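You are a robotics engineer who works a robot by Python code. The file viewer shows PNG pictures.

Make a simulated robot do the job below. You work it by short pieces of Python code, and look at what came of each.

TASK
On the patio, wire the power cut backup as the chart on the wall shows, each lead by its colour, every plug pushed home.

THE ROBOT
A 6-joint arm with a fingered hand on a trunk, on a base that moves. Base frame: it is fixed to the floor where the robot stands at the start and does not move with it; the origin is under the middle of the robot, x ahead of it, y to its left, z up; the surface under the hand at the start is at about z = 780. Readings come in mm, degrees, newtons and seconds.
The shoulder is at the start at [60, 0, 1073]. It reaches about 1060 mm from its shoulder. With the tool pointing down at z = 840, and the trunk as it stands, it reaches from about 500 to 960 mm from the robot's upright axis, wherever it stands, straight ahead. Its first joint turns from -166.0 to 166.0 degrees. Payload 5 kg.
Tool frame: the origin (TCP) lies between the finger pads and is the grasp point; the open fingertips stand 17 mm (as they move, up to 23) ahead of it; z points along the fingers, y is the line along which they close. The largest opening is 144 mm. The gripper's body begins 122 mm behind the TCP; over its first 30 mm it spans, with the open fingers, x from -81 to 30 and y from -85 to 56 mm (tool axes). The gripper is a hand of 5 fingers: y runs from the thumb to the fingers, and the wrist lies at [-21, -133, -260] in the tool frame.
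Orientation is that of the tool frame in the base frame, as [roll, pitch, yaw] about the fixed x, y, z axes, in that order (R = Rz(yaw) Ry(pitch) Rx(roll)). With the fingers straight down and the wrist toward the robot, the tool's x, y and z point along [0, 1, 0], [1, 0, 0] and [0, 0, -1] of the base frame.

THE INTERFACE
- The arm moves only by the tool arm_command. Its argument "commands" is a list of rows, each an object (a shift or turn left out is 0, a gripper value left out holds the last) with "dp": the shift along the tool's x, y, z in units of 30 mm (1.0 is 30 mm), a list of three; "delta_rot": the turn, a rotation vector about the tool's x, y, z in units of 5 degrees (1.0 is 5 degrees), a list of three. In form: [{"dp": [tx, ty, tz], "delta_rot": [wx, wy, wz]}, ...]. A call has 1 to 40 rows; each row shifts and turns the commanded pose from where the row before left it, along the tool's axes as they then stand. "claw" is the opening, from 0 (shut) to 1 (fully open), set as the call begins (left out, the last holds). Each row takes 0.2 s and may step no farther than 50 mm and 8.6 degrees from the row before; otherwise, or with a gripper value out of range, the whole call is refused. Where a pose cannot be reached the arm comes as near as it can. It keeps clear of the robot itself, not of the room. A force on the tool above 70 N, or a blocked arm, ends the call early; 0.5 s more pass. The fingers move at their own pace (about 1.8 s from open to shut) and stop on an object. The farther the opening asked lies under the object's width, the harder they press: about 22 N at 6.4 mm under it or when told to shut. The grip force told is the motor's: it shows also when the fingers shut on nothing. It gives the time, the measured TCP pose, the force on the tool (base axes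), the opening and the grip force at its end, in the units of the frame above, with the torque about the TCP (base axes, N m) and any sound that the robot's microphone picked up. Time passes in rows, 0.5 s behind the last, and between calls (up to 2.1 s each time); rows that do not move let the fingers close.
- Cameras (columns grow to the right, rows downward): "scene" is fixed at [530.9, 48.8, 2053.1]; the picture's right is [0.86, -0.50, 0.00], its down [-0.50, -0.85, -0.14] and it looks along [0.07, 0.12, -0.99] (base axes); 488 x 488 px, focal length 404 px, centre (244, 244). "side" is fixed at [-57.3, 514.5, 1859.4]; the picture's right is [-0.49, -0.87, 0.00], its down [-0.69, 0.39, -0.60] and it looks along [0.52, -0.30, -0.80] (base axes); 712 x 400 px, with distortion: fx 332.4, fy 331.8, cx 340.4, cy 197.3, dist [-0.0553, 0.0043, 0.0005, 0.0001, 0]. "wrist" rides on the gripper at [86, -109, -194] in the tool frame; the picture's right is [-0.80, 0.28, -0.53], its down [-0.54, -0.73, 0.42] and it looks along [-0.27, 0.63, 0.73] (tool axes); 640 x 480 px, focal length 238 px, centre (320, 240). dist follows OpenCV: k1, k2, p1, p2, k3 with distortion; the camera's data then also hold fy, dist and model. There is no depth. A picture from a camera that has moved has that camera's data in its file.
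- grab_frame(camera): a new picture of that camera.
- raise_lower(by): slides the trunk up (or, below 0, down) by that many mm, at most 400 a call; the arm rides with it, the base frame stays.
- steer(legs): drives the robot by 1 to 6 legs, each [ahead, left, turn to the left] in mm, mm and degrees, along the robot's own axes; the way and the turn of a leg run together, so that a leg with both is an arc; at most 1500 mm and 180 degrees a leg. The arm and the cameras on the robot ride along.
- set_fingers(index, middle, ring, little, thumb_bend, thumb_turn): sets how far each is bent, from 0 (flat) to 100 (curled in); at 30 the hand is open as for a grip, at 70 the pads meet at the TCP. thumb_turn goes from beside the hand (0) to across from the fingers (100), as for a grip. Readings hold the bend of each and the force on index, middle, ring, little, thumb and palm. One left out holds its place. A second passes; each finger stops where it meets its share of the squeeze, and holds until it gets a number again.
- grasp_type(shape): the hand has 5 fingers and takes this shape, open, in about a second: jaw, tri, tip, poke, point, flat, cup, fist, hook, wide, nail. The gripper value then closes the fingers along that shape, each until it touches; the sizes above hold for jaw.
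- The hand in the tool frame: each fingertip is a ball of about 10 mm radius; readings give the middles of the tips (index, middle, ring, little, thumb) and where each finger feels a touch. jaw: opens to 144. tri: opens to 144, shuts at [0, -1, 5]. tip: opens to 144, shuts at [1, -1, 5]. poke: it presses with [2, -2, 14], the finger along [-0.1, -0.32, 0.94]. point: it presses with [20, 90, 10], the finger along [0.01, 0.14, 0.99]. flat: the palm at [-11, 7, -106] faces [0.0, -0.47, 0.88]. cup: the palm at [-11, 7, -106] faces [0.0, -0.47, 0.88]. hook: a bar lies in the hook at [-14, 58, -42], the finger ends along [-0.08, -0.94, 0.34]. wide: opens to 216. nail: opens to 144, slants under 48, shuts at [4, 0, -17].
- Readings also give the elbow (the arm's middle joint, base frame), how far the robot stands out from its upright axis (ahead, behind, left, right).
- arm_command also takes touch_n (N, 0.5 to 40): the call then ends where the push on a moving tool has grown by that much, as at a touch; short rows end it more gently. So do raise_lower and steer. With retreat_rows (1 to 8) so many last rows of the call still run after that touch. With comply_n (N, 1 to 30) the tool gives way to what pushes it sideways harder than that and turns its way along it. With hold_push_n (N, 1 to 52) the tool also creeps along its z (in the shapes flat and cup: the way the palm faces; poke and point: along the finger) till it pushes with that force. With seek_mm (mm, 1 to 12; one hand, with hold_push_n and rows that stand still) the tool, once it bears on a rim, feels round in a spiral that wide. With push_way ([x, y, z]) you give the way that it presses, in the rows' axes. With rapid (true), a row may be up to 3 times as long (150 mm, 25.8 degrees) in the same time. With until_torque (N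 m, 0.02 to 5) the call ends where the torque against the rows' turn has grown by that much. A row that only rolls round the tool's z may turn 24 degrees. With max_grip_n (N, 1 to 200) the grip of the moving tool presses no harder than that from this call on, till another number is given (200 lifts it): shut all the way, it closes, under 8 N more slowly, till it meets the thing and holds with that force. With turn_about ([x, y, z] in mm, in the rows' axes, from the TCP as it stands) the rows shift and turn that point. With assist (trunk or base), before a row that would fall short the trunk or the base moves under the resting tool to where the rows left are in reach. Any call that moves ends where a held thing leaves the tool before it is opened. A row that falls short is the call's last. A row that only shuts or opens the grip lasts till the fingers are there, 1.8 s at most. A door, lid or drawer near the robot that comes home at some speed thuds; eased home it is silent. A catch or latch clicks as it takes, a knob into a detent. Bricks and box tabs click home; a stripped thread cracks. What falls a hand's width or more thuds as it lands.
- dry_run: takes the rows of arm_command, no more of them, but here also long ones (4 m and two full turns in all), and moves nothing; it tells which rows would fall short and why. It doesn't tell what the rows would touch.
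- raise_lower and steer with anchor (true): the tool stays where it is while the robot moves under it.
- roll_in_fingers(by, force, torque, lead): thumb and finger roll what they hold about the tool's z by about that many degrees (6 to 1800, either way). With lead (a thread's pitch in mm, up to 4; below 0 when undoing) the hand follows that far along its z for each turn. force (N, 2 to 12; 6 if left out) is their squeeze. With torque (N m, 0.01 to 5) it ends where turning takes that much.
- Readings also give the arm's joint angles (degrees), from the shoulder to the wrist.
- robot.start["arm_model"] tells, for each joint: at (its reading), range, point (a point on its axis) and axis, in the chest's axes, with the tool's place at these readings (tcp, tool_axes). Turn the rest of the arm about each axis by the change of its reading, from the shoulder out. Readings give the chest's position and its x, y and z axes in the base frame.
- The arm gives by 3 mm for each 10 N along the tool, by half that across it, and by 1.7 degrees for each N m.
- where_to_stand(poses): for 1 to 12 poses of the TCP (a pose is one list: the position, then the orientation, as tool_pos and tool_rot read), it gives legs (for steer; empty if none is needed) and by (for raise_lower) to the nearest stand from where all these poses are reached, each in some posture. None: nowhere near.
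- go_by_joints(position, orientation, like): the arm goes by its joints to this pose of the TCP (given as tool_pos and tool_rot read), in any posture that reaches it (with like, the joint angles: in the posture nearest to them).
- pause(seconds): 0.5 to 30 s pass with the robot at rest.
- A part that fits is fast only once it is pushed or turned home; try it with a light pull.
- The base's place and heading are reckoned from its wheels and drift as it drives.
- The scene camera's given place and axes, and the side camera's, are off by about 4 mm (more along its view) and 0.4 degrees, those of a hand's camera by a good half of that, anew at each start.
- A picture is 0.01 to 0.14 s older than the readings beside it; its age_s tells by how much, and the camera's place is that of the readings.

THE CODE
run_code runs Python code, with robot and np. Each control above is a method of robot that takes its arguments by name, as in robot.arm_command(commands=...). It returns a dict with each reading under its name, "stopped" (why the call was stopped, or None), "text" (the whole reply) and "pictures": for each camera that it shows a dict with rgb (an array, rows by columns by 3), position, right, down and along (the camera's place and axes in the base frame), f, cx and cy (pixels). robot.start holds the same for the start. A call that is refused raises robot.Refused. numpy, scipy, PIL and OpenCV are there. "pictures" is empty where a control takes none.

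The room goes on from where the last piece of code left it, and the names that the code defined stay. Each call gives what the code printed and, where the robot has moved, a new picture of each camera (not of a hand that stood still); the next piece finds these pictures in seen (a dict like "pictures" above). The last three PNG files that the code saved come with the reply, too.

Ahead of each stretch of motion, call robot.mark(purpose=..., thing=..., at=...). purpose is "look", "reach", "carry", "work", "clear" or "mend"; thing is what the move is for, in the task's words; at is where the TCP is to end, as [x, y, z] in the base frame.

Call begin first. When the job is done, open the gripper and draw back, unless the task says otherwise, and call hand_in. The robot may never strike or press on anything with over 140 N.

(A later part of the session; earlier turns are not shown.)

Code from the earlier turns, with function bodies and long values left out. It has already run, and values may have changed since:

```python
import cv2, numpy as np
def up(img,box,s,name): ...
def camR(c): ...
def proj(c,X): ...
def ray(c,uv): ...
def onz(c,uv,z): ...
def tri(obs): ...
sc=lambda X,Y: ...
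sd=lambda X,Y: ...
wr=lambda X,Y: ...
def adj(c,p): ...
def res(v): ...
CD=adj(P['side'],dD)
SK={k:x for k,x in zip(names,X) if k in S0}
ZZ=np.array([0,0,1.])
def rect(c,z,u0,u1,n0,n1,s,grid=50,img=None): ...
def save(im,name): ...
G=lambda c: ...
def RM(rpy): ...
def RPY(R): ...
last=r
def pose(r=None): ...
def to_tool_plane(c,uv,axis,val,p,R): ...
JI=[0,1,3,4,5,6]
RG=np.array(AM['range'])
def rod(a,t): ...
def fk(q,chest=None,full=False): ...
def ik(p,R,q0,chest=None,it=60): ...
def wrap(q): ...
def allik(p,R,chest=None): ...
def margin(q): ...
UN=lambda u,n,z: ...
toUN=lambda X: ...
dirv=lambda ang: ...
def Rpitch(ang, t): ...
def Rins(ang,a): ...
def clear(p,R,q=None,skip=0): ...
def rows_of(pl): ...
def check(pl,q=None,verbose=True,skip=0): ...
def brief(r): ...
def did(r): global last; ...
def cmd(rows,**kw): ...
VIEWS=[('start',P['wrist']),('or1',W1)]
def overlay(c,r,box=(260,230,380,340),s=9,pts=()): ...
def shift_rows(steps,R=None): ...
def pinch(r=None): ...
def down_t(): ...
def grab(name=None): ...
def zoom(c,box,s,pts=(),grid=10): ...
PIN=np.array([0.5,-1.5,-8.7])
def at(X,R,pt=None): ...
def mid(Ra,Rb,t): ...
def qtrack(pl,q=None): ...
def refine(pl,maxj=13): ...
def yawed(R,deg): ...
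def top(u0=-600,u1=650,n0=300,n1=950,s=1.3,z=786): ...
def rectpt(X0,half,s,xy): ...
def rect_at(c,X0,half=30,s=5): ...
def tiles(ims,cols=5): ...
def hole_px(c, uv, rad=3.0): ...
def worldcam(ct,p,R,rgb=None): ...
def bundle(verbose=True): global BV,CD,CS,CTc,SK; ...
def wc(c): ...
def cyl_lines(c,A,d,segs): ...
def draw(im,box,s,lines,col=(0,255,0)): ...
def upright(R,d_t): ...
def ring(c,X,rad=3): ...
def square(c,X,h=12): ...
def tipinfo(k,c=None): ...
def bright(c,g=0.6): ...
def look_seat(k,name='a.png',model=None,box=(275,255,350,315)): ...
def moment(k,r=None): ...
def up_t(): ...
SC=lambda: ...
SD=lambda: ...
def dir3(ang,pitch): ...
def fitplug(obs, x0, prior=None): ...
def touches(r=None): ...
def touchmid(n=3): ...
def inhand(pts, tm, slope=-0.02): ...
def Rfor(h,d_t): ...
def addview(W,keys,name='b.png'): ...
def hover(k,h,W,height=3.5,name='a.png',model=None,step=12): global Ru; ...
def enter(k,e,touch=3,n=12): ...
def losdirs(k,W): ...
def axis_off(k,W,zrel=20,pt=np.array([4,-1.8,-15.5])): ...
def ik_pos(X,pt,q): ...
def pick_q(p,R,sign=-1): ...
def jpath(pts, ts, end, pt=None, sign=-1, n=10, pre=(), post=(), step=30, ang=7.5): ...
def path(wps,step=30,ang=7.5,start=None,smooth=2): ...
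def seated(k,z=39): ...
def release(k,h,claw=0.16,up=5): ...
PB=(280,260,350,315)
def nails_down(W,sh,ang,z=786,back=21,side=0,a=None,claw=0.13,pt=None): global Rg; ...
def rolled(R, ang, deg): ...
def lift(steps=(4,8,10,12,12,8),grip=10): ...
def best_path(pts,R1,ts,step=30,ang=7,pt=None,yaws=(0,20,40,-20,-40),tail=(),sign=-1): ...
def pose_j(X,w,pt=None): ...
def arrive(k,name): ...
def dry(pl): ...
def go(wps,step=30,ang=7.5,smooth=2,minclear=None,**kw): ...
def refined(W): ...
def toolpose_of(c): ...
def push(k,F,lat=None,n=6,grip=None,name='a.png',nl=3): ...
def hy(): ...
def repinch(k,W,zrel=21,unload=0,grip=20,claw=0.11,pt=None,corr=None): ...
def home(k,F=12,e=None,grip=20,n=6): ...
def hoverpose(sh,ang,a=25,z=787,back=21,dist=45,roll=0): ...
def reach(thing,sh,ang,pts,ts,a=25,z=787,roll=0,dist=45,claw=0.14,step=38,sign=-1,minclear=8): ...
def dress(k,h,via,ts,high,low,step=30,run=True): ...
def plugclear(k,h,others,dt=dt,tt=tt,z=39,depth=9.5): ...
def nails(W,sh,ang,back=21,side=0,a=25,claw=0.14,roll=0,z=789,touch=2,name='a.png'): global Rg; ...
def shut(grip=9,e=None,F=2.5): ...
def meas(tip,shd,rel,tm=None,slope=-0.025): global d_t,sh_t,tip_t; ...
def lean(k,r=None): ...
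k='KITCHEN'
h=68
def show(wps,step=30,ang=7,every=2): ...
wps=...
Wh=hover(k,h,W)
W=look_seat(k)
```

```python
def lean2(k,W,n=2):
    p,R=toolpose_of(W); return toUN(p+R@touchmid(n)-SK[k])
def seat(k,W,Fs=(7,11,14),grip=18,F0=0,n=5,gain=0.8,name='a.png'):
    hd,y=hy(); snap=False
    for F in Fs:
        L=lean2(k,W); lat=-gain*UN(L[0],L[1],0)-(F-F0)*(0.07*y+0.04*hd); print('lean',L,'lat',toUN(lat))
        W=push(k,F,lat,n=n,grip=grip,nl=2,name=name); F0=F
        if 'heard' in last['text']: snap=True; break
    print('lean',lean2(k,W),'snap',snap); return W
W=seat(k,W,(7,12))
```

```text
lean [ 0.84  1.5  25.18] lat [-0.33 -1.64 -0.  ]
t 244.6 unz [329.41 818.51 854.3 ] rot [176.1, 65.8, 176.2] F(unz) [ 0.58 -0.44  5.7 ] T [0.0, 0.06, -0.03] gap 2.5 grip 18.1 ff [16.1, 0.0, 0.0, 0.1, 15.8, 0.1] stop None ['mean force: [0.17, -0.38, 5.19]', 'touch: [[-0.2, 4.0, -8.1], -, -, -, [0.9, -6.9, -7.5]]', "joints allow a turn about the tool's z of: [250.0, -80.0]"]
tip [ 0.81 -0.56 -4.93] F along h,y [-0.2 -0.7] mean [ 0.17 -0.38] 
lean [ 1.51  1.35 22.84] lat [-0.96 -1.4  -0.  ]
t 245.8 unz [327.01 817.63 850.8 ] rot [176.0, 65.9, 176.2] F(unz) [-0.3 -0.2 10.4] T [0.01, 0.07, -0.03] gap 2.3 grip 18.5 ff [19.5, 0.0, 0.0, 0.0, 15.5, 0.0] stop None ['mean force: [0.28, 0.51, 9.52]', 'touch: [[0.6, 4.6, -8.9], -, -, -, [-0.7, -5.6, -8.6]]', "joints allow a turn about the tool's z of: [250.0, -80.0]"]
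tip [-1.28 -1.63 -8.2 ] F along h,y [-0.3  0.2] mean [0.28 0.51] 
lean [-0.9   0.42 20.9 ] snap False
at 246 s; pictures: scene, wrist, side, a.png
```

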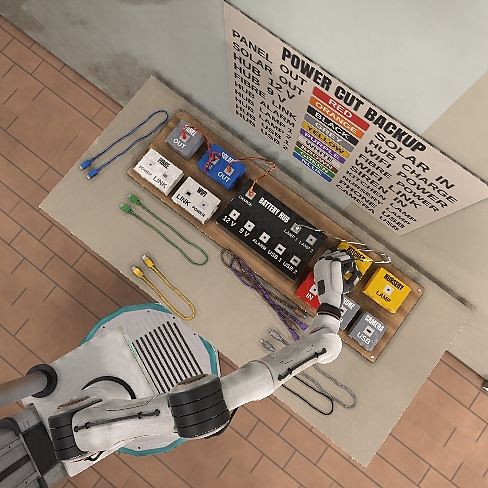

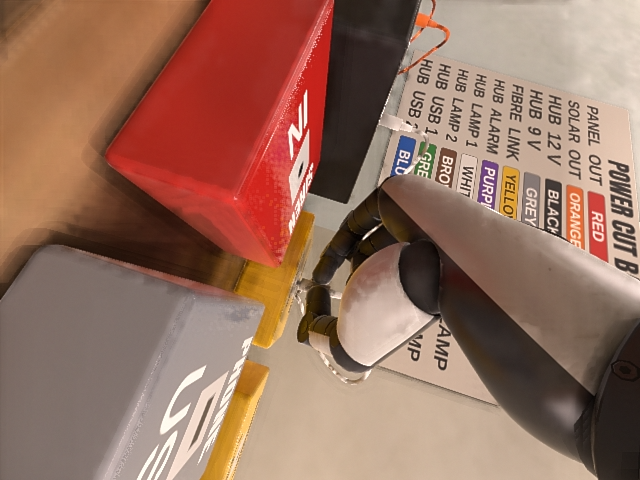

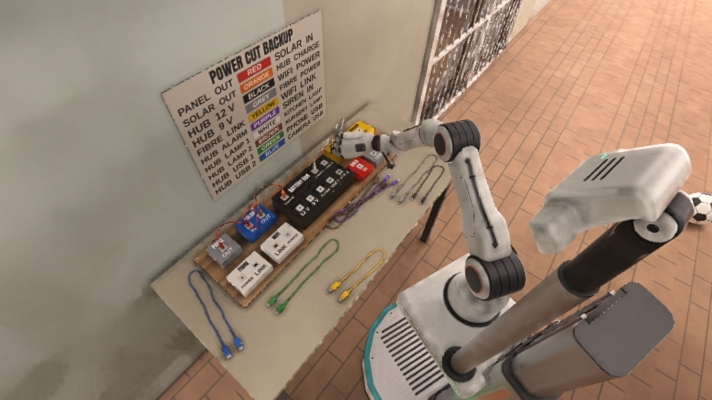

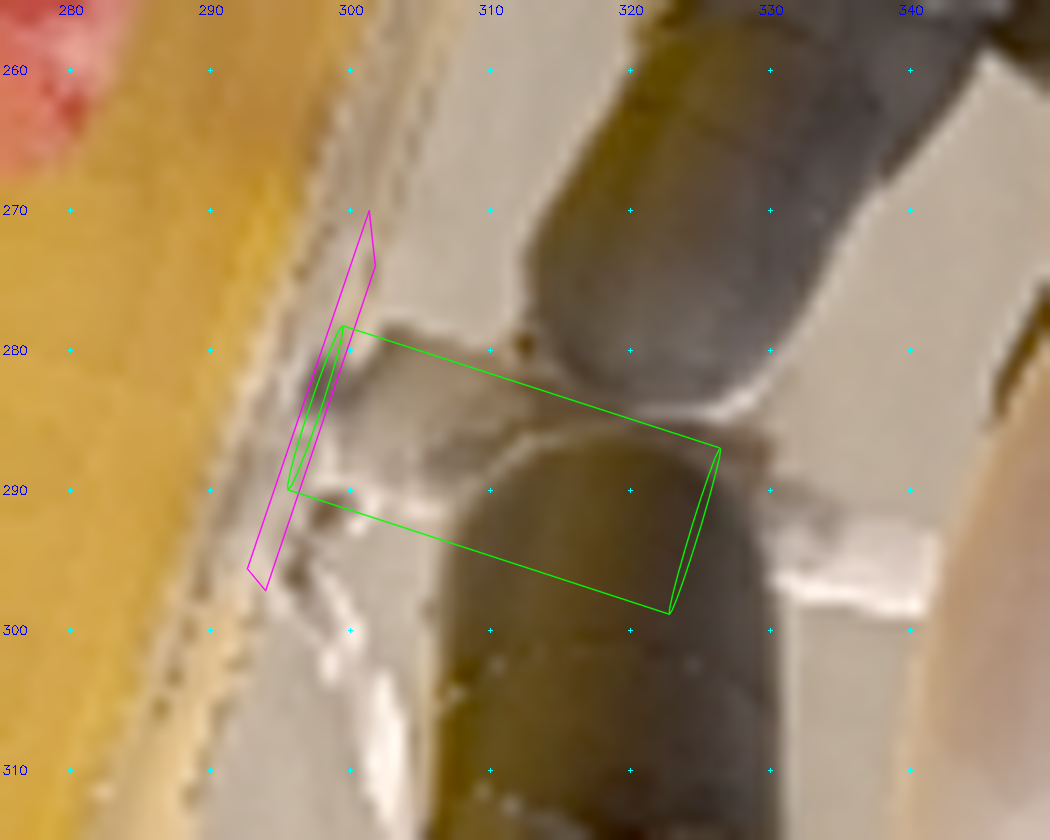

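```python
W=push(k,15,UN(1.0,-0.2,0),n=6,grip=22,nl=2); print(lean2(k,W))
```

```text
t 247.2 unz [329.56 817.27 843.5 ] rot [175.8, 65.8, 175.8] F(unz) [-0.56  1.3  10.4 ] T [0.05, 0.04, 0.02] gap 1.4 grip 21.5 ff [20.7, 0.0, 0.0, 0.0, 20.2, 0.0] stop None ['mean force: [0.73, 2.93, 9.99]', 'touch: [[4.2, 4.8, -6.0], -, -, -, [2.0, -6.2, -8.5]]', "joints allow a turn about the tool's z of: [250.0, -80.0]", 'heard: snap']
tip [  0.25  -1.36 -15.09] F along h,y [0.99 1.01] mean [0.71 2.93] SNAP
[ 0.16  0.56 12.64]
at 247 s; pictures: scene, wrist, side, a.png
```

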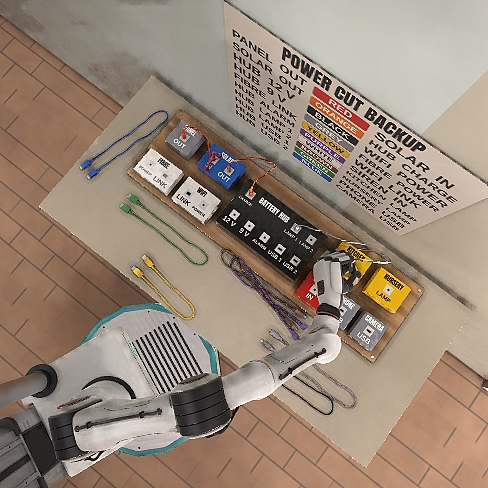

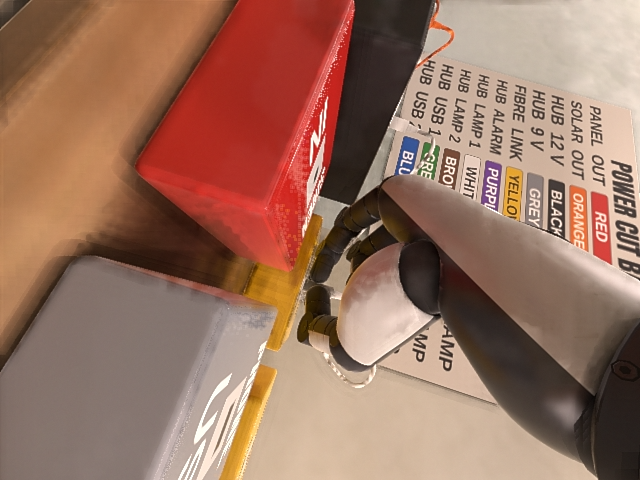

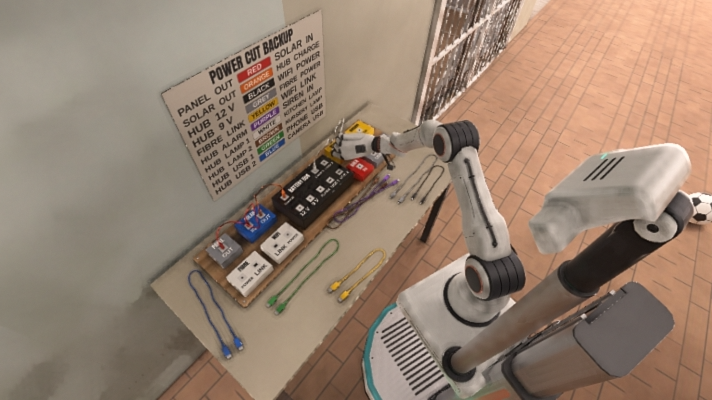

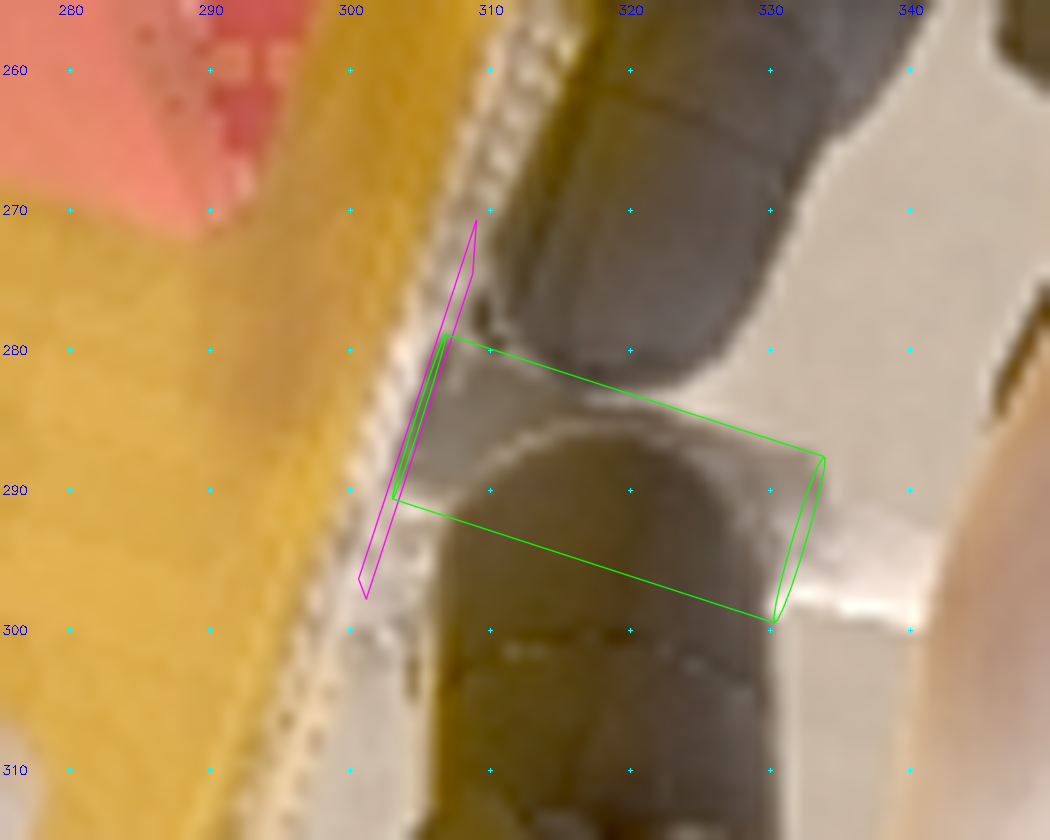

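```python
W=release(k,h,up=8); save(top(),'b.png')
```

```text
t 249.9 unz [315.21 783.59 861.9 ] rot [175.9, 65.7, 176.0] F(unz) [0.96 0.8  0.2 ] T [0.01, -0.01, 0.02] gap 23.9 grip 0.0 ff [0.0, 0.0, 0.0, 0.0, 0.0, 0.0] stop None ["joints allow a turn about the tool's z of: [250.0, -80.0]"]
at 250 s; pictures: scene, wrist, side, a.png, b.png
```

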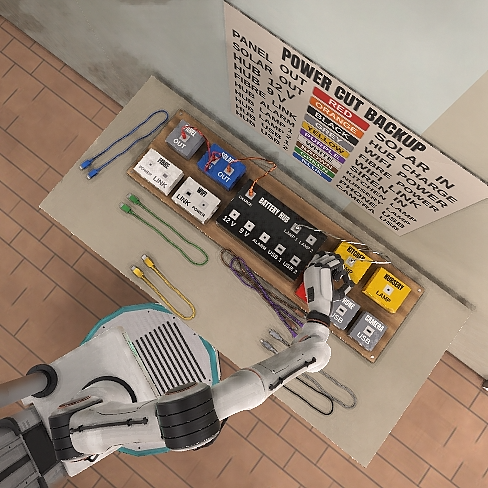

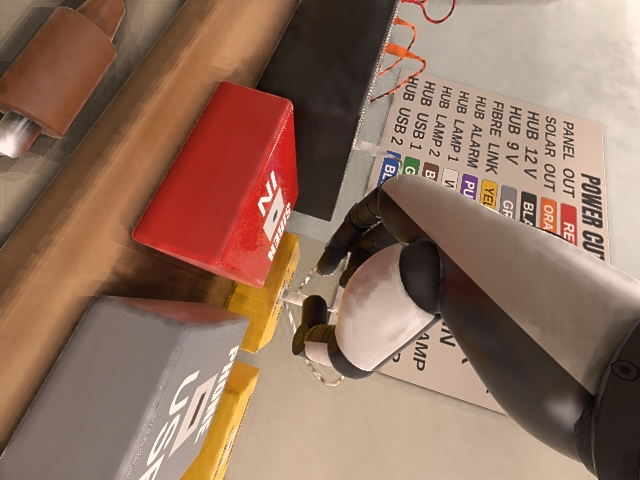

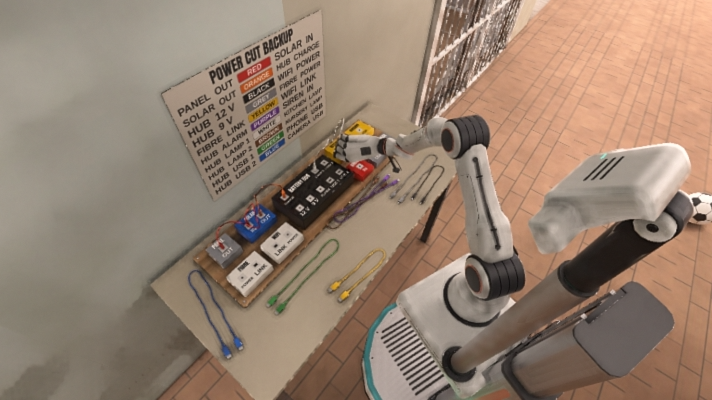

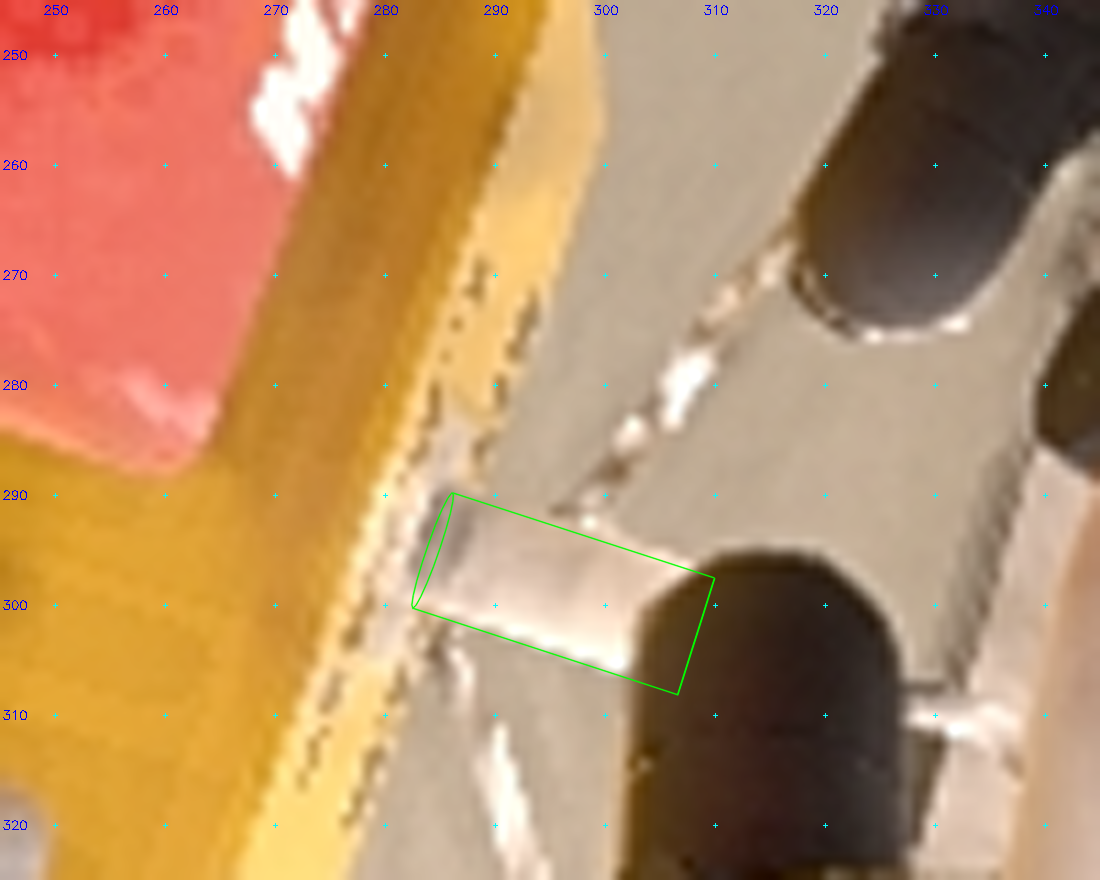

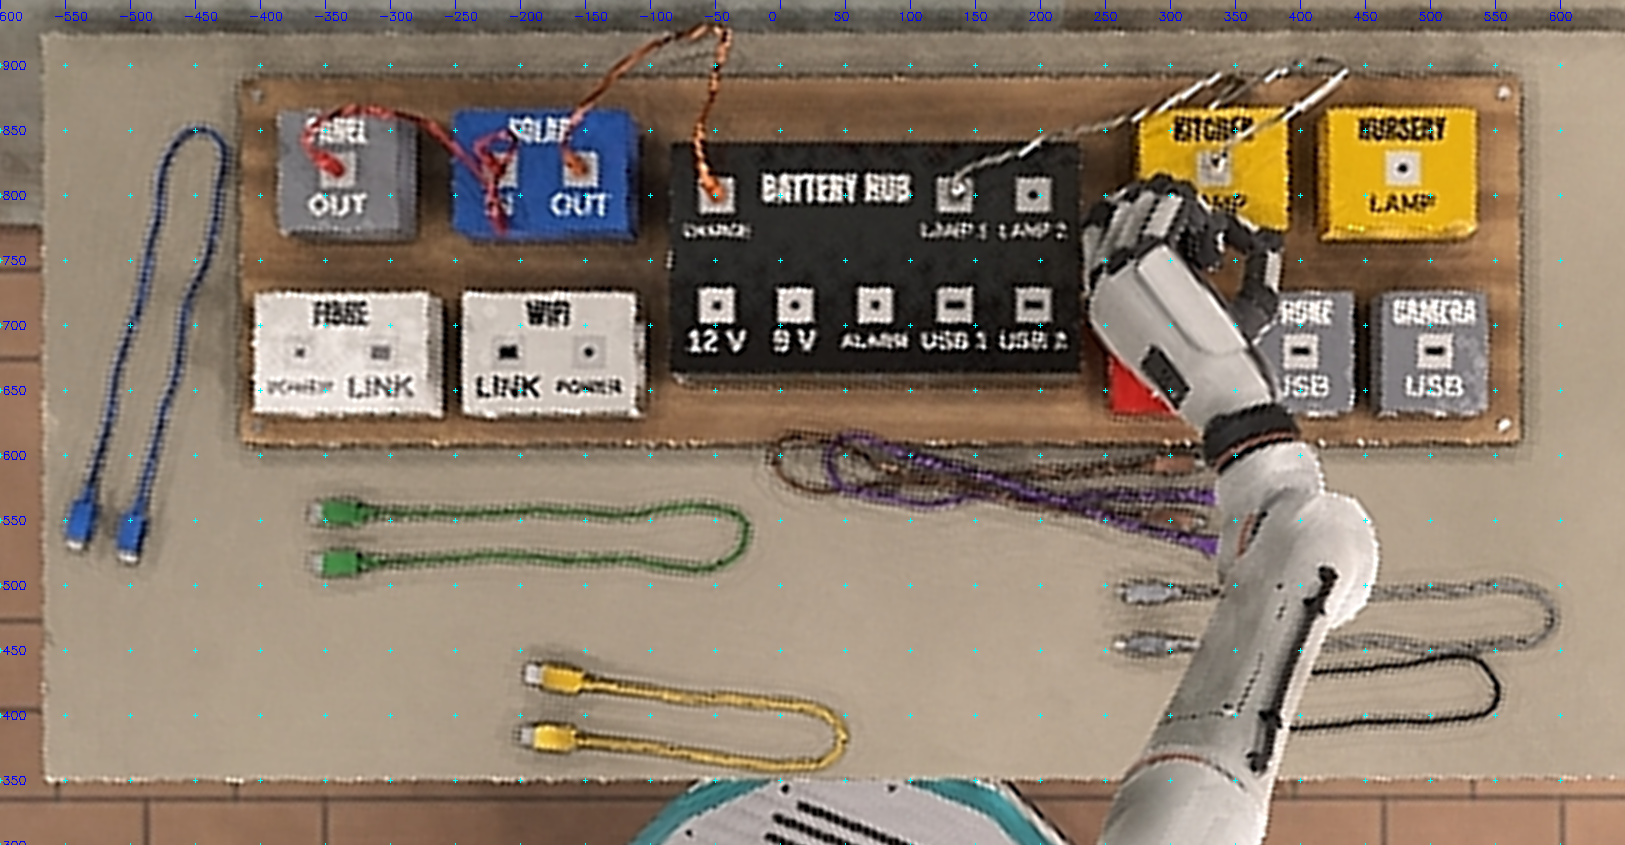

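```python
save(rect(CD,786,-30,420,450,680,3.2,img=G('side')['rgb']),'a.png')
for nm,c in VIEWS[-8:]: print(nm, toUN(toolpose_of(c)[0]).round())
sh=(357,522); ang=-12
for a_,ro in ((25,0),(15,0)):
    for d_ in (0,45):
        p,R=hoverpose(sh,ang,a_,787 if d_ else 778,dist=d_,roll=ro); print(a_,ro,d_,[q[JI].round() for q in allik(p,R)],clear(p,R,None,2))
print(np.array(last['joint angles'])[JI], RG)
```

```text
solin [  -2.  522. 1267.]
solin [-201.  813.  901.]
red lead, second plug [-57. 510. 826.]
PANEL [-319.  822.  903.]
white lead plug [-389.  429.  824.]
LAMP1 [137. 794. 928.]
white lead second plug [-200.  487.  824.]
KITCHEN [328. 818. 900.]
25 0 0 [array([  -2.,   57.,   72., -170., -107.,   45.]), array([ -2.,  57.,  72., -59., 107., 156.])] (-0.3, 11)
25 0 45 [array([  -3.,   56.,   66., -165., -116.,   47.]), array([ -3.,  56.,  66., -63., 116., 149.])] (27.8, 5)
15 0 0 [array([   1.,   56.,   70., -164., -108.,   35.]), array([  1.,  56.,  70., -53., 108., 146.])] (7.5, 11)
15 0 45 [array([   1.,   56.,   64., -159., -117.,   38.]), array([  1.,  56.,  64., -58., 118., 139.])] (29.6, 5)
[ 14.2  47.7  94.3 -54.6 -63.3 -18.5] [[-164.  164.]
 [ -84.  118.]
 [   0.    0.]
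 [   2.  147.]
 [-164.  164.]
 [-164.  164.]
 [-172.  172.]]
at 250 s; pictures: a.png
```

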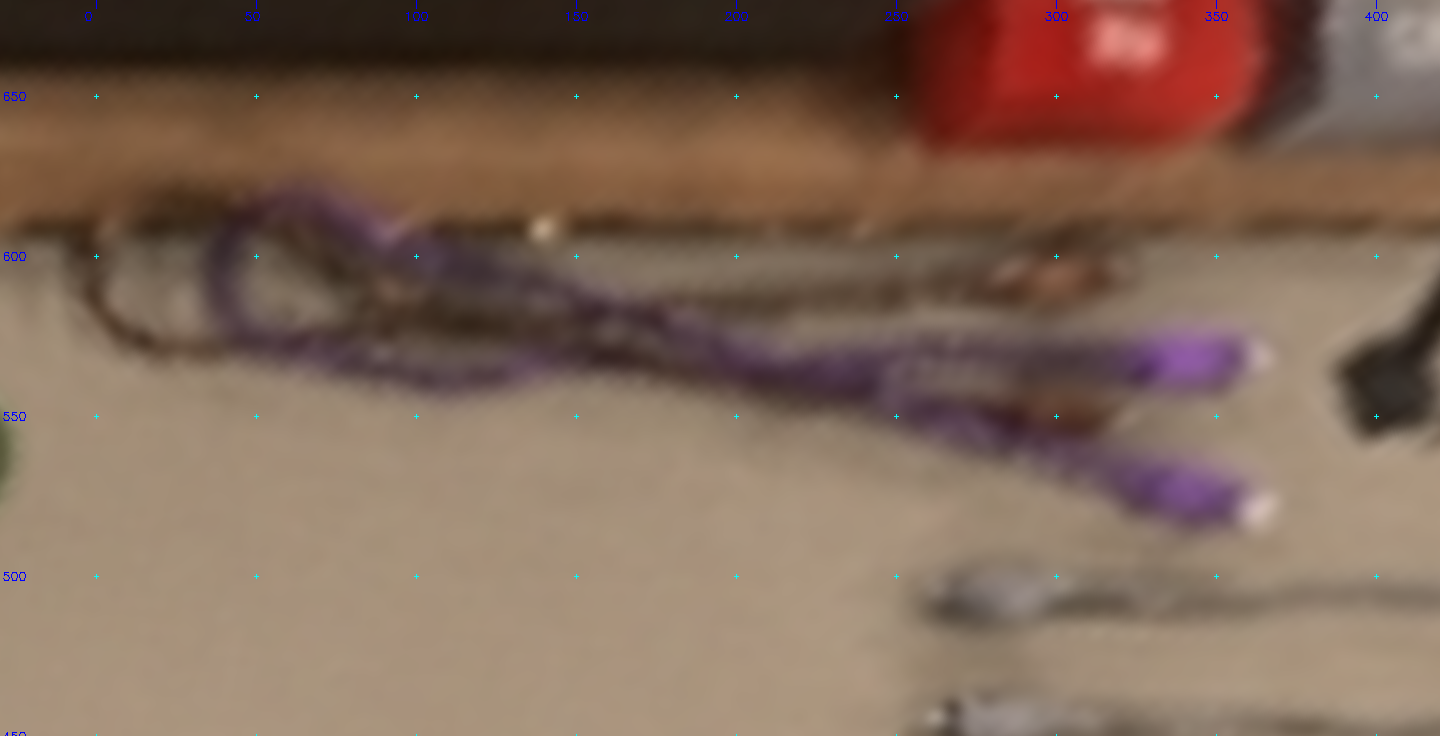

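```python
for nm,c in VIEWS:
    p,R=toolpose_of(c); x=toUN(R[:,0]); print(nm,toUN(p).round(),'x',x.round(2),np.array(c['r']['joint angles'])[JI].round())
for an in (-12,-20):
  for a_ in (25,20,15):
    for ro in (0,-4,4):
        R=Rpitch(an,a_); R=rod(dirv(an),np.radians(-ro))@R
        q=pick_q(*at(UN(337,526,784),R)); print(an,a_,ro,'y_z',R[2,1].round(2),None if q is None else q[JI].round())
```

```text
Traceback (most recent call last):
  File "code114", line 2, in <module>
    p,R=toolpose_of(c); x=toUN(R[:,0]); print(nm,toUN(p).round(),'x',x.round(2),np.array(c['r']['joint angles'])[JI].round())
                                                                                         ~^^^^^
KeyError: 'r'
at 250 s; pictures: none, as the robot has not moved
```

```python
for nm,c in VIEWS:
    if 'r' not in c: continue
    p,R=toolpose_of(c); x=toUN(R[:,0]); print(nm,toUN(p).round(),'x',x.round(2),np.array(c['r']['joint angles'])[JI].round())
for an in (-12,-20):
  for a_ in (25,20,15):
    for ro in (0,-5,5):
        R=Rpitch(an,a_); R=rod(dirv(an),np.radians(-ro))@R
        q=pick_q(*at(UN(337,526,784),R)); print(an,a_,ro,'y_z',R[2,1].round(2),None if q is None else q[JI].round())
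```

```text
or_lift [167. 465. 851.] x [ 0.54 -0.73  0.42] [  -5.   44.   85. -136. -117.   83.]
charge1 [-39. 792. 927.] x [-0.24 -0.35 -0.91] [-31.  29. 115.  18. -40. -69.]
charge2 [-36. 791. 882.] x [-0.25 -0.33 -0.91] [-31.  35. 115.  19. -48. -64.]
or3 [ 64. 540. 841.] x [ 0.52 -0.74  0.42] [ -15.   53.   70. -124. -123.   97.]
or4 [ 69. 539. 813.] x [ 0.6  -0.77  0.21] [ -12.   47.   81. -130. -106.   74.]
solout1 [-139.  815.  901.] x [-0.28 -0.34 -0.9 ] [ -43.   38.  104. -158.   41.   76.]
red1 [-144.  540.  826.] x [-0.9  -0.    0.43] [-27.  16. 138. -42. -26.  73.]
solin [  -2.  522. 1267.] x [-0.62 -0.5  -0.6 ] [  2. -35. 131. -84. -61.  70.]
solin [-201.  813.  901.] x [-0.15 -0.2  -0.97] [-48.  44. 103.  42. -56. -80.]
red lead, second plug [-57. 510. 826.] x [-0.12 -0.93  0.34] [ -15.   36.  101. -116.  -81.   96.]
PANEL [-319.  822.  903.] x [-0.29 -0.41 -0.86] [-53.  44.  90.  44. -32. -85.]
white lead plug [-389.  429.  824.] x [-0.89 -0.18  0.42] [-65.  18. 134.  11. -18.  38.]
LAMP1 [137. 794. 928.] x [-0.19 -0.42 -0.89] [ -2.  32. 109. -47. -51. -21.]
white lead second plug [-200.  487.  824.] x [-0.7  -0.58  0.42] [-25.  22. 134. -67. -50.  77.]
KITCHEN [328. 818. 900.] x [-0.2  -0.4  -0.89] [ 13.  48.  86. -64. -59.  -6.]
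-12 25 0 y_z 0.0 [  -2.   57.   72. -170. -107.   44.]
-12 25 -5 y_z -0.09 [  -2.   53.   78. -174.  -99.   43.]
-12 25 5 y_z 0.09 [  -3.   62.   66. -166. -117.   47.]
-12 20 0 y_z 0.0 [  -1.   57.   71. -167. -107.   40.]
-12 20 -5 y_z -0.09 [  -0.   53.   77. -171.  -98.   37.]
-12 20 5 y_z 0.09 [  -1.   61.   65. -163. -117.   43.]
-12 15 0 y_z -0.0 [   1.   56.   70. -164. -108.   35.]
-12 15 -5 y_z -0.09 [   1.   52.   77. -168.  -99.   32.]
-12 15 5 y_z 0.09 [   1.   61.   64. -159. -118.   39.]
-20 25 0 y_z 0.0 [  -1.   60.   66. -163. -114.   51.]
-20 25 -5 y_z -0.09 [  -1.   56.   72. -167. -104.   49.]
-20 25 5 y_z 0.09 [  -1.   65.   59. -157. -124.   55.]
-20 20 0 y_z 0.0 [   1.   59.   66. -160. -113.   47.]
-20 20 -5 y_z -0.09 [   1.   55.   73. -165. -103.   44.]
-20 20 5 y_z 0.09 [   1.   64.   59. -154. -124.   51.]
-20 15 0 y_z 0.0 [   2.   59.   66. -157. -113.   42.]
-20 15 -5 y_z -0.09 [   3.   54.   73. -162. -103.   39.]
-20 15 5 y_z 0.09 [   2.   64.   58. -152. -124.   47.]
at 250 s; pictures: none, as the robot has not moved
```

```python
ch=np.array(last['chest position'],float)
def qa(X,an,a_,ro=0,dz=0):
    R=Rpitch(an,a_); R=rod(dirv(an),np.radians(-ro))@R; p,R=at(X-dz*ZZ,R); q=pick_q(p,R); return None if q is None else q[JI].round().tolist()
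for dz in (-150,0,100):
    print('trunk',dz)
    print(' P2',qa(UN(337,526,784),-12,25,0,dz),' B2',qa(UN(298,549,784),-5,25,0,dz))
    print(' Y1',qa(UN(-164,429,784),171,25,0,dz),' Y2',qa(UN(-170,383,784),177,25,0,dz))
    print(' grey',qa(UN(290,492,784),180,25,0,dz),' black',qa(UN(340,423,784),183,25,0,dz))
    print(' green',qa(UN(-333,556,784),180,25,0,dz),' blue',qa(UN(-500,545,784),260,25,0,dz))
```

```text
trunk -150
 P2 [-2.0, 45.0, 71.0, -161.0, -125.0, 49.0]  B2 [-7.0, 43.0, 73.0, -163.0, -123.0, 46.0]
 Y1 [-42.0, -19.0, 155.0, 169.0, -0.0, -131.0]  Y2 [-43.0, -26.0, 160.0, -129.0, -5.0, 166.0]
 grey [31.0, 20.0, 110.0, -107.0, -67.0, 120.0]  black [40.0, 22.0, 107.0, -109.0, -76.0, 117.0]
 green [-54.0, 12.0, 122.0, 141.0, -3.0, -99.0]  blue [-54.0, 51.0, 60.0, -111.0, -78.0, 144.0]
trunk 0
 P2 [-2.0, 57.0, 72.0, -170.0, -107.0, 44.0]  B2 [-7.0, 56.0, 74.0, -172.0, -105.0, 42.0]
 Y1 [-42.0, 16.0, 155.0, 10.0, -40.0, 48.0]  Y2 [-43.0, 14.0, 160.0, 6.0, -44.0, 50.0]
 grey [31.0, 37.0, 110.0, -99.0, -56.0, 98.0]  black [40.0, 39.0, 108.0, -105.0, -64.0, 97.0]
 green [-54.0, 31.0, 122.0, 11.0, -20.0, 39.0]  blue [-54.0, 63.0, 60.0, -109.0, -68.0, 130.0]
trunk 100
 P2 [-2.0, 69.0, 66.0, -174.0, -100.0, 43.0]  B2 [-7.0, 68.0, 68.0, -176.0, -98.0, 42.0]
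 Y1 [-42.0, 41.0, 148.0, 17.0, -61.0, 54.0]  Y2 [-43.0, 42.0, 152.0, 15.0, -68.0, 55.0]
 grey [31.0, 51.0, 106.0, -92.0, -53.0, 85.0]  black [40.0, 52.0, 103.0, -101.0, -59.0, 86.0]
 green [-54.0, 47.0, 117.0, 12.0, -32.0, 44.0]  blue [-54.0, 75.0, 54.0, -107.0, -65.0, 124.0]
at 250 s; pictures: none, as the robot has not moved
```

```python
LEAD='purple'; sh=(357,521); ang=-19
W=reach('purple lead plug',sh,ang,[UN(310,715,925),UN(325,590,905)],[0.15,0.7],a=20)
```

```text
rows 19 ik True margin 8 jump 8 |j6|min 63 clear (15.1, 3) end [   1.   59.   60. -156. -123.   49.]
t 254.1 unz [348.23 541.7  826.  ] rot [179.8, -20.1, -87.1] F(unz) [-0.37  0.15  0.2 ] T [-0.04, -0.03, -0.02] gap 20.3 grip 0.0 ff [0.1, 0.0, 0.1, 0.0, 0.1, 0.0] stop None ["joints allow a turn about the tool's z of: [160.0, -10.0]"]
at 254 s; pictures: scene, wrist, side, a.png
```

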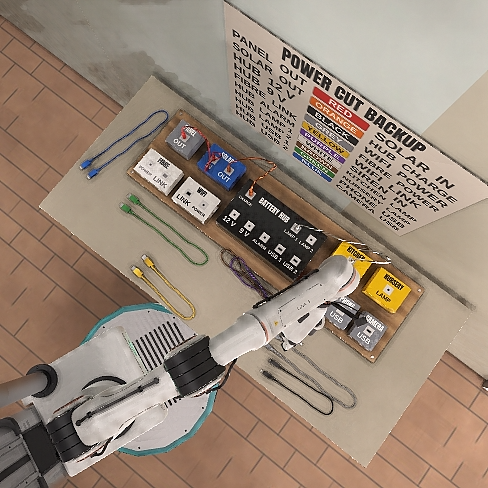

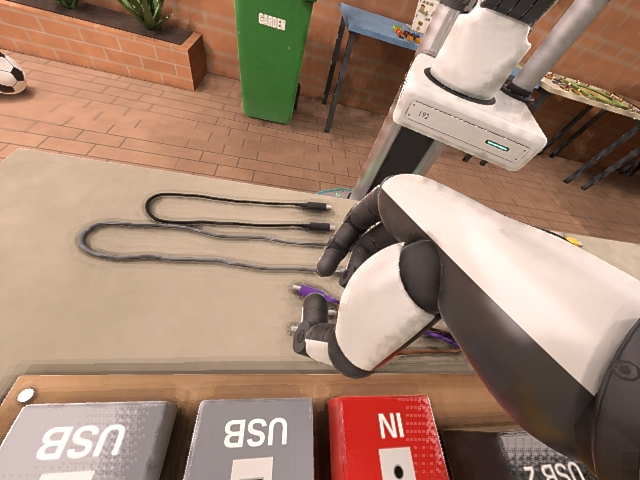

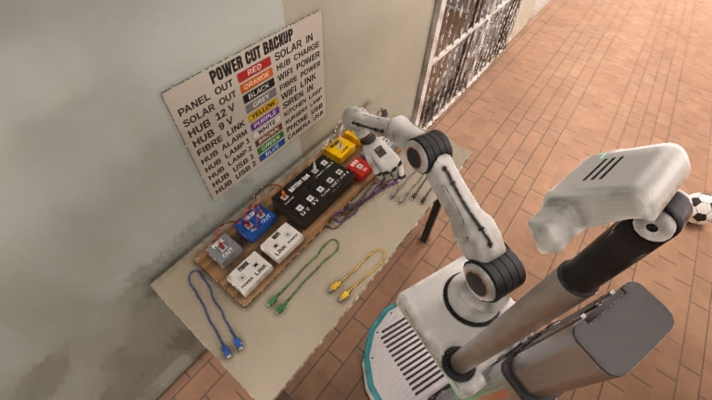

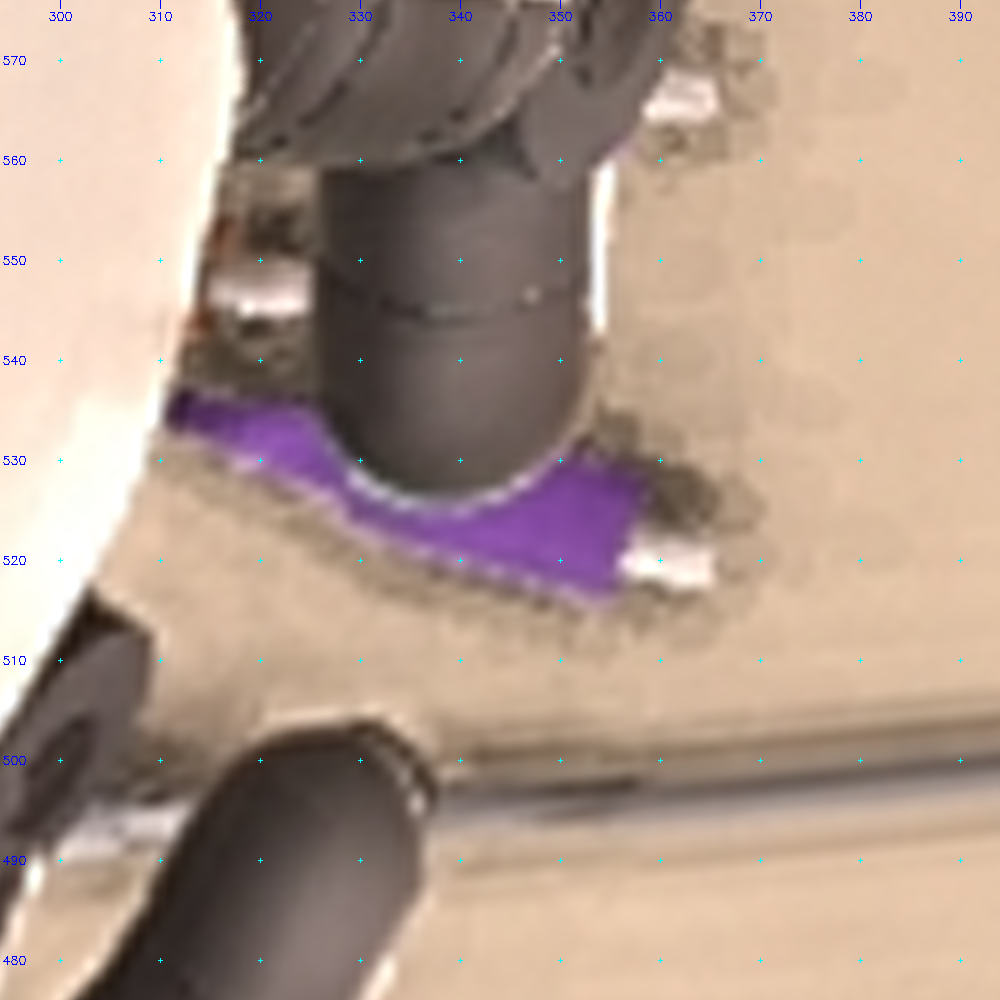

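```python
sh=(356.2,521.4); ang=-18
W=nails(W,sh,ang,back=20,side=0.5,a=20,claw=0.13,z=789)
```

```text
rows 6 ik True margin 3 jump 2 |j6|min 113 clear (7.6, 1) end [   0.   59.   67. -161. -113.   45.]
t 255.6 unz [338.64 527.32 781.1 ] rot [179.8, -20.1, -86.8] F(unz) [ 0.13 -1.02  0.9 ] T [-0.02, -0.02, -0.02] gap 20.1 grip 0.0 ff [0.0, 0.1, 0.1, 0.1, 0.4, 0.1] stop None ['touch: [-, -, -, -, [-4.2, -39.9, -13.7]]', "joints allow a turn about the tool's z of: [150.0, 0.0]"]
t 256.6 unz [339.03 527.49 781.1 ] rot [179.8, -20.0, -86.7] F(unz) [-0.59 -0.41  0.  ] T [-0.03, -0.02, 0.0] gap 19.4 grip 0.0 ff [0.0, 0.1, 0.0, 0.0, 0.8, 0.0] stop stopped in row 2: the force on the tool changed by as much as was asked; the commanded pose now lies on the row's line, as far along as the tool got ['touch: [-, -, -, -, [-3.4, -40.3, -13.5]]', "joints allow a turn about the tool's z of: [150.0, 0.0]", "stopped in row 2: the force on the tool changed by as much as was asked; the commanded pose now lies on the row's line, as far along as the tool got"]
pin [337.14 529.73 789.44]
at 257 s; pictures: scene, wrist, side, a.png
```

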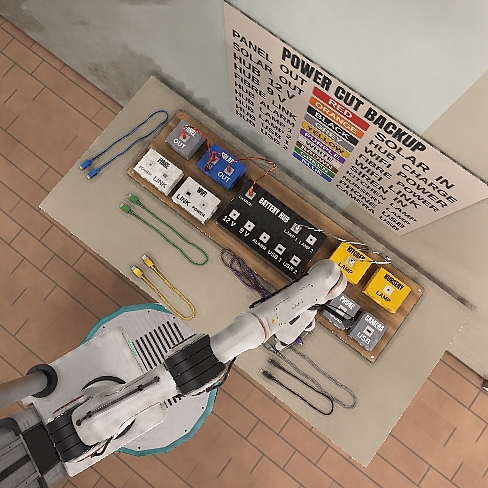

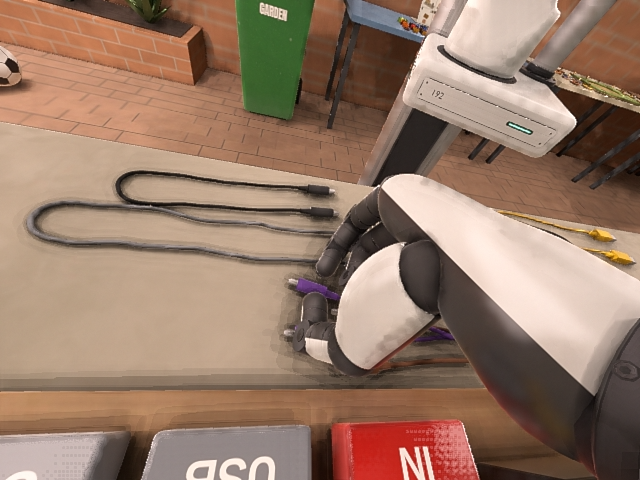

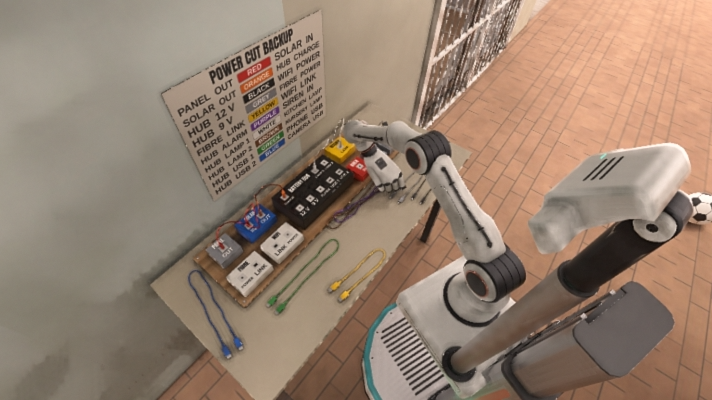

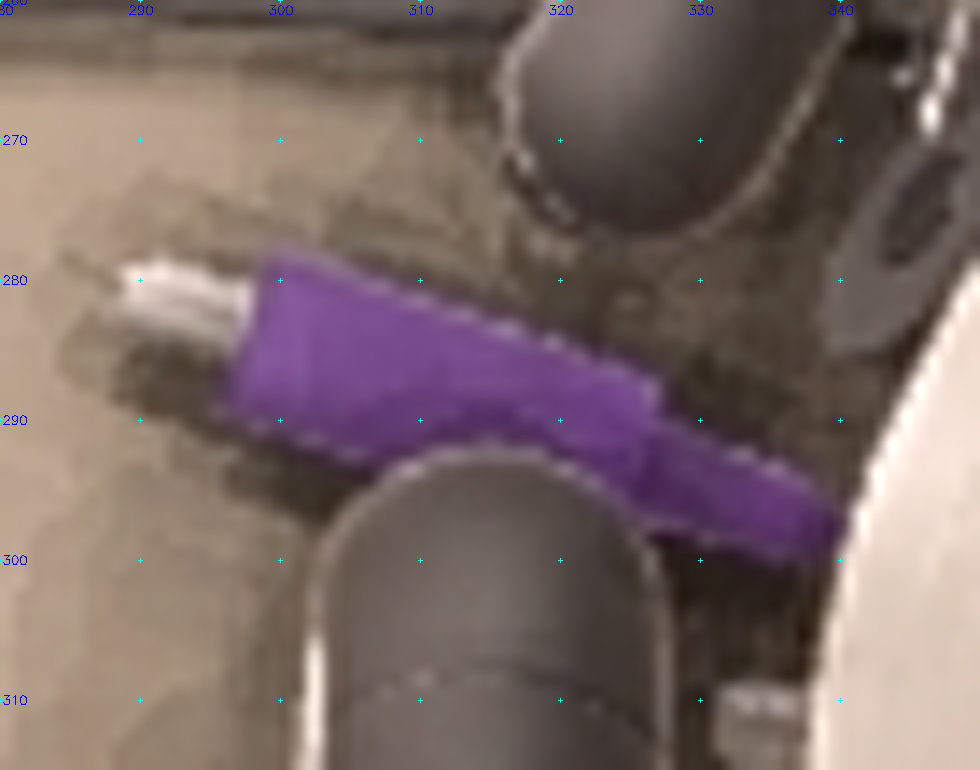

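```python
yh=dirv(ang-90)
cmd(shift_rows([3*yh,3*yh-0.8*ZZ,3*yh-1.2*ZZ]+[-1*ZZ]*5),claw=0.115,touch_n=2.5); p,R=pose(); print(toUN(p+R@PIN))
W=grab(); save(zoom(bright(W,.85),PB,14),'a.png')
```

```text
t 258.5 unz [335.73 519.44 779.2 ] rot [-179.8, -19.7, -86.7] F(unz) [-0.71  0.39  2.3 ] T [0.04, -0.08, 0.0] gap 16.6 grip 0.1 ff [0.0, 0.1, 0.0, 0.1, 1.9, 0.1] stop stopped in row 7: the force on the tool changed by as much as was asked; the commanded pose now lies on the row's line, as far along as the tool got ['touch: [-, -, -, -, [-6.2, -50.2, -14.5]]', "joints allow a turn about the tool's z of: [150.0, 0.0]", "stopped in row 7: the force on the tool changed by as much as was asked; the commanded pose now lies on the row's line, as far along as the tool got"]
[333.85 521.61 787.56]
at 258 s; pictures: scene, wrist, side, a.png
```

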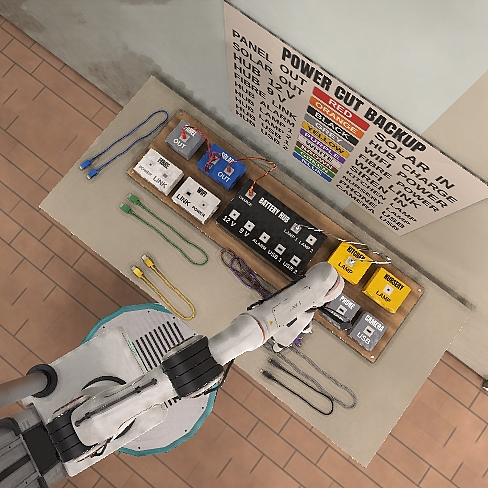

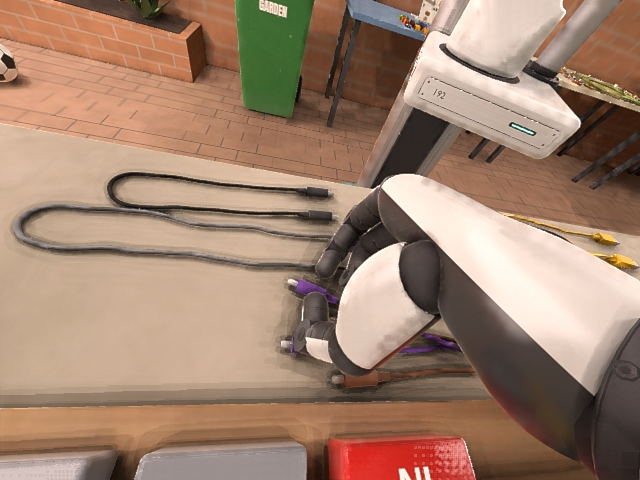

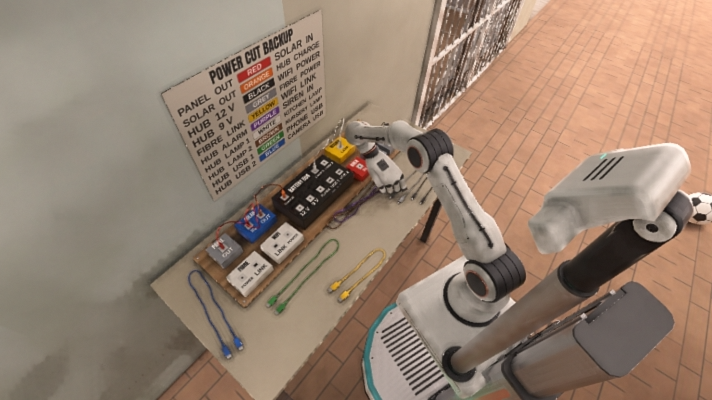

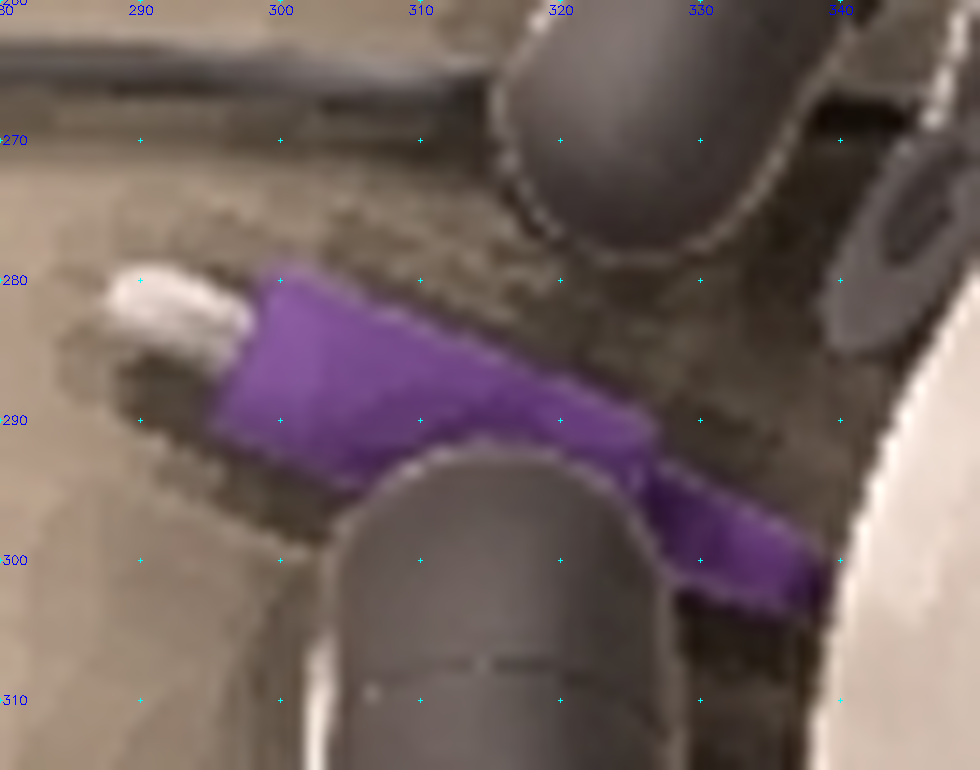

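```python
c=wc(W); A=toUN(onz(c,(297,284.6),785.8)); B=toUN(onz(c,(325,296.2),785.8)); print(A,B,np.degrees(np.arctan2(*(A-B)[1::-1])))
ang=-25; Rg=rod(dirv(ang),np.radians(5))@Rpitch(ang,17); print(Rg[2,1])
X=UN(A[0],A[1],787)-20*dirv(ang)-0.5*dirv(ang-90)
pl=path([at(X,Rg,np.array([0.5,-0.8,-8.7]))],step=6,ang=3,start=toolpose_of(W),smooth=0); check(pl); print(toUN(X),dry(pl))
```

```text
[354.67 516.3  785.8 ] [327.58 525.84 785.8 ] -19.389547614257385
-0.08715574274765815
rows 3 ik True margin 2 jump 2 |j6|min 106 clear (4.6, 11) end [   3.   56.   70. -160. -106.   45.]
[336.75 525.21 787.  ] True
at 258 s; pictures: scene, wrist, side
```

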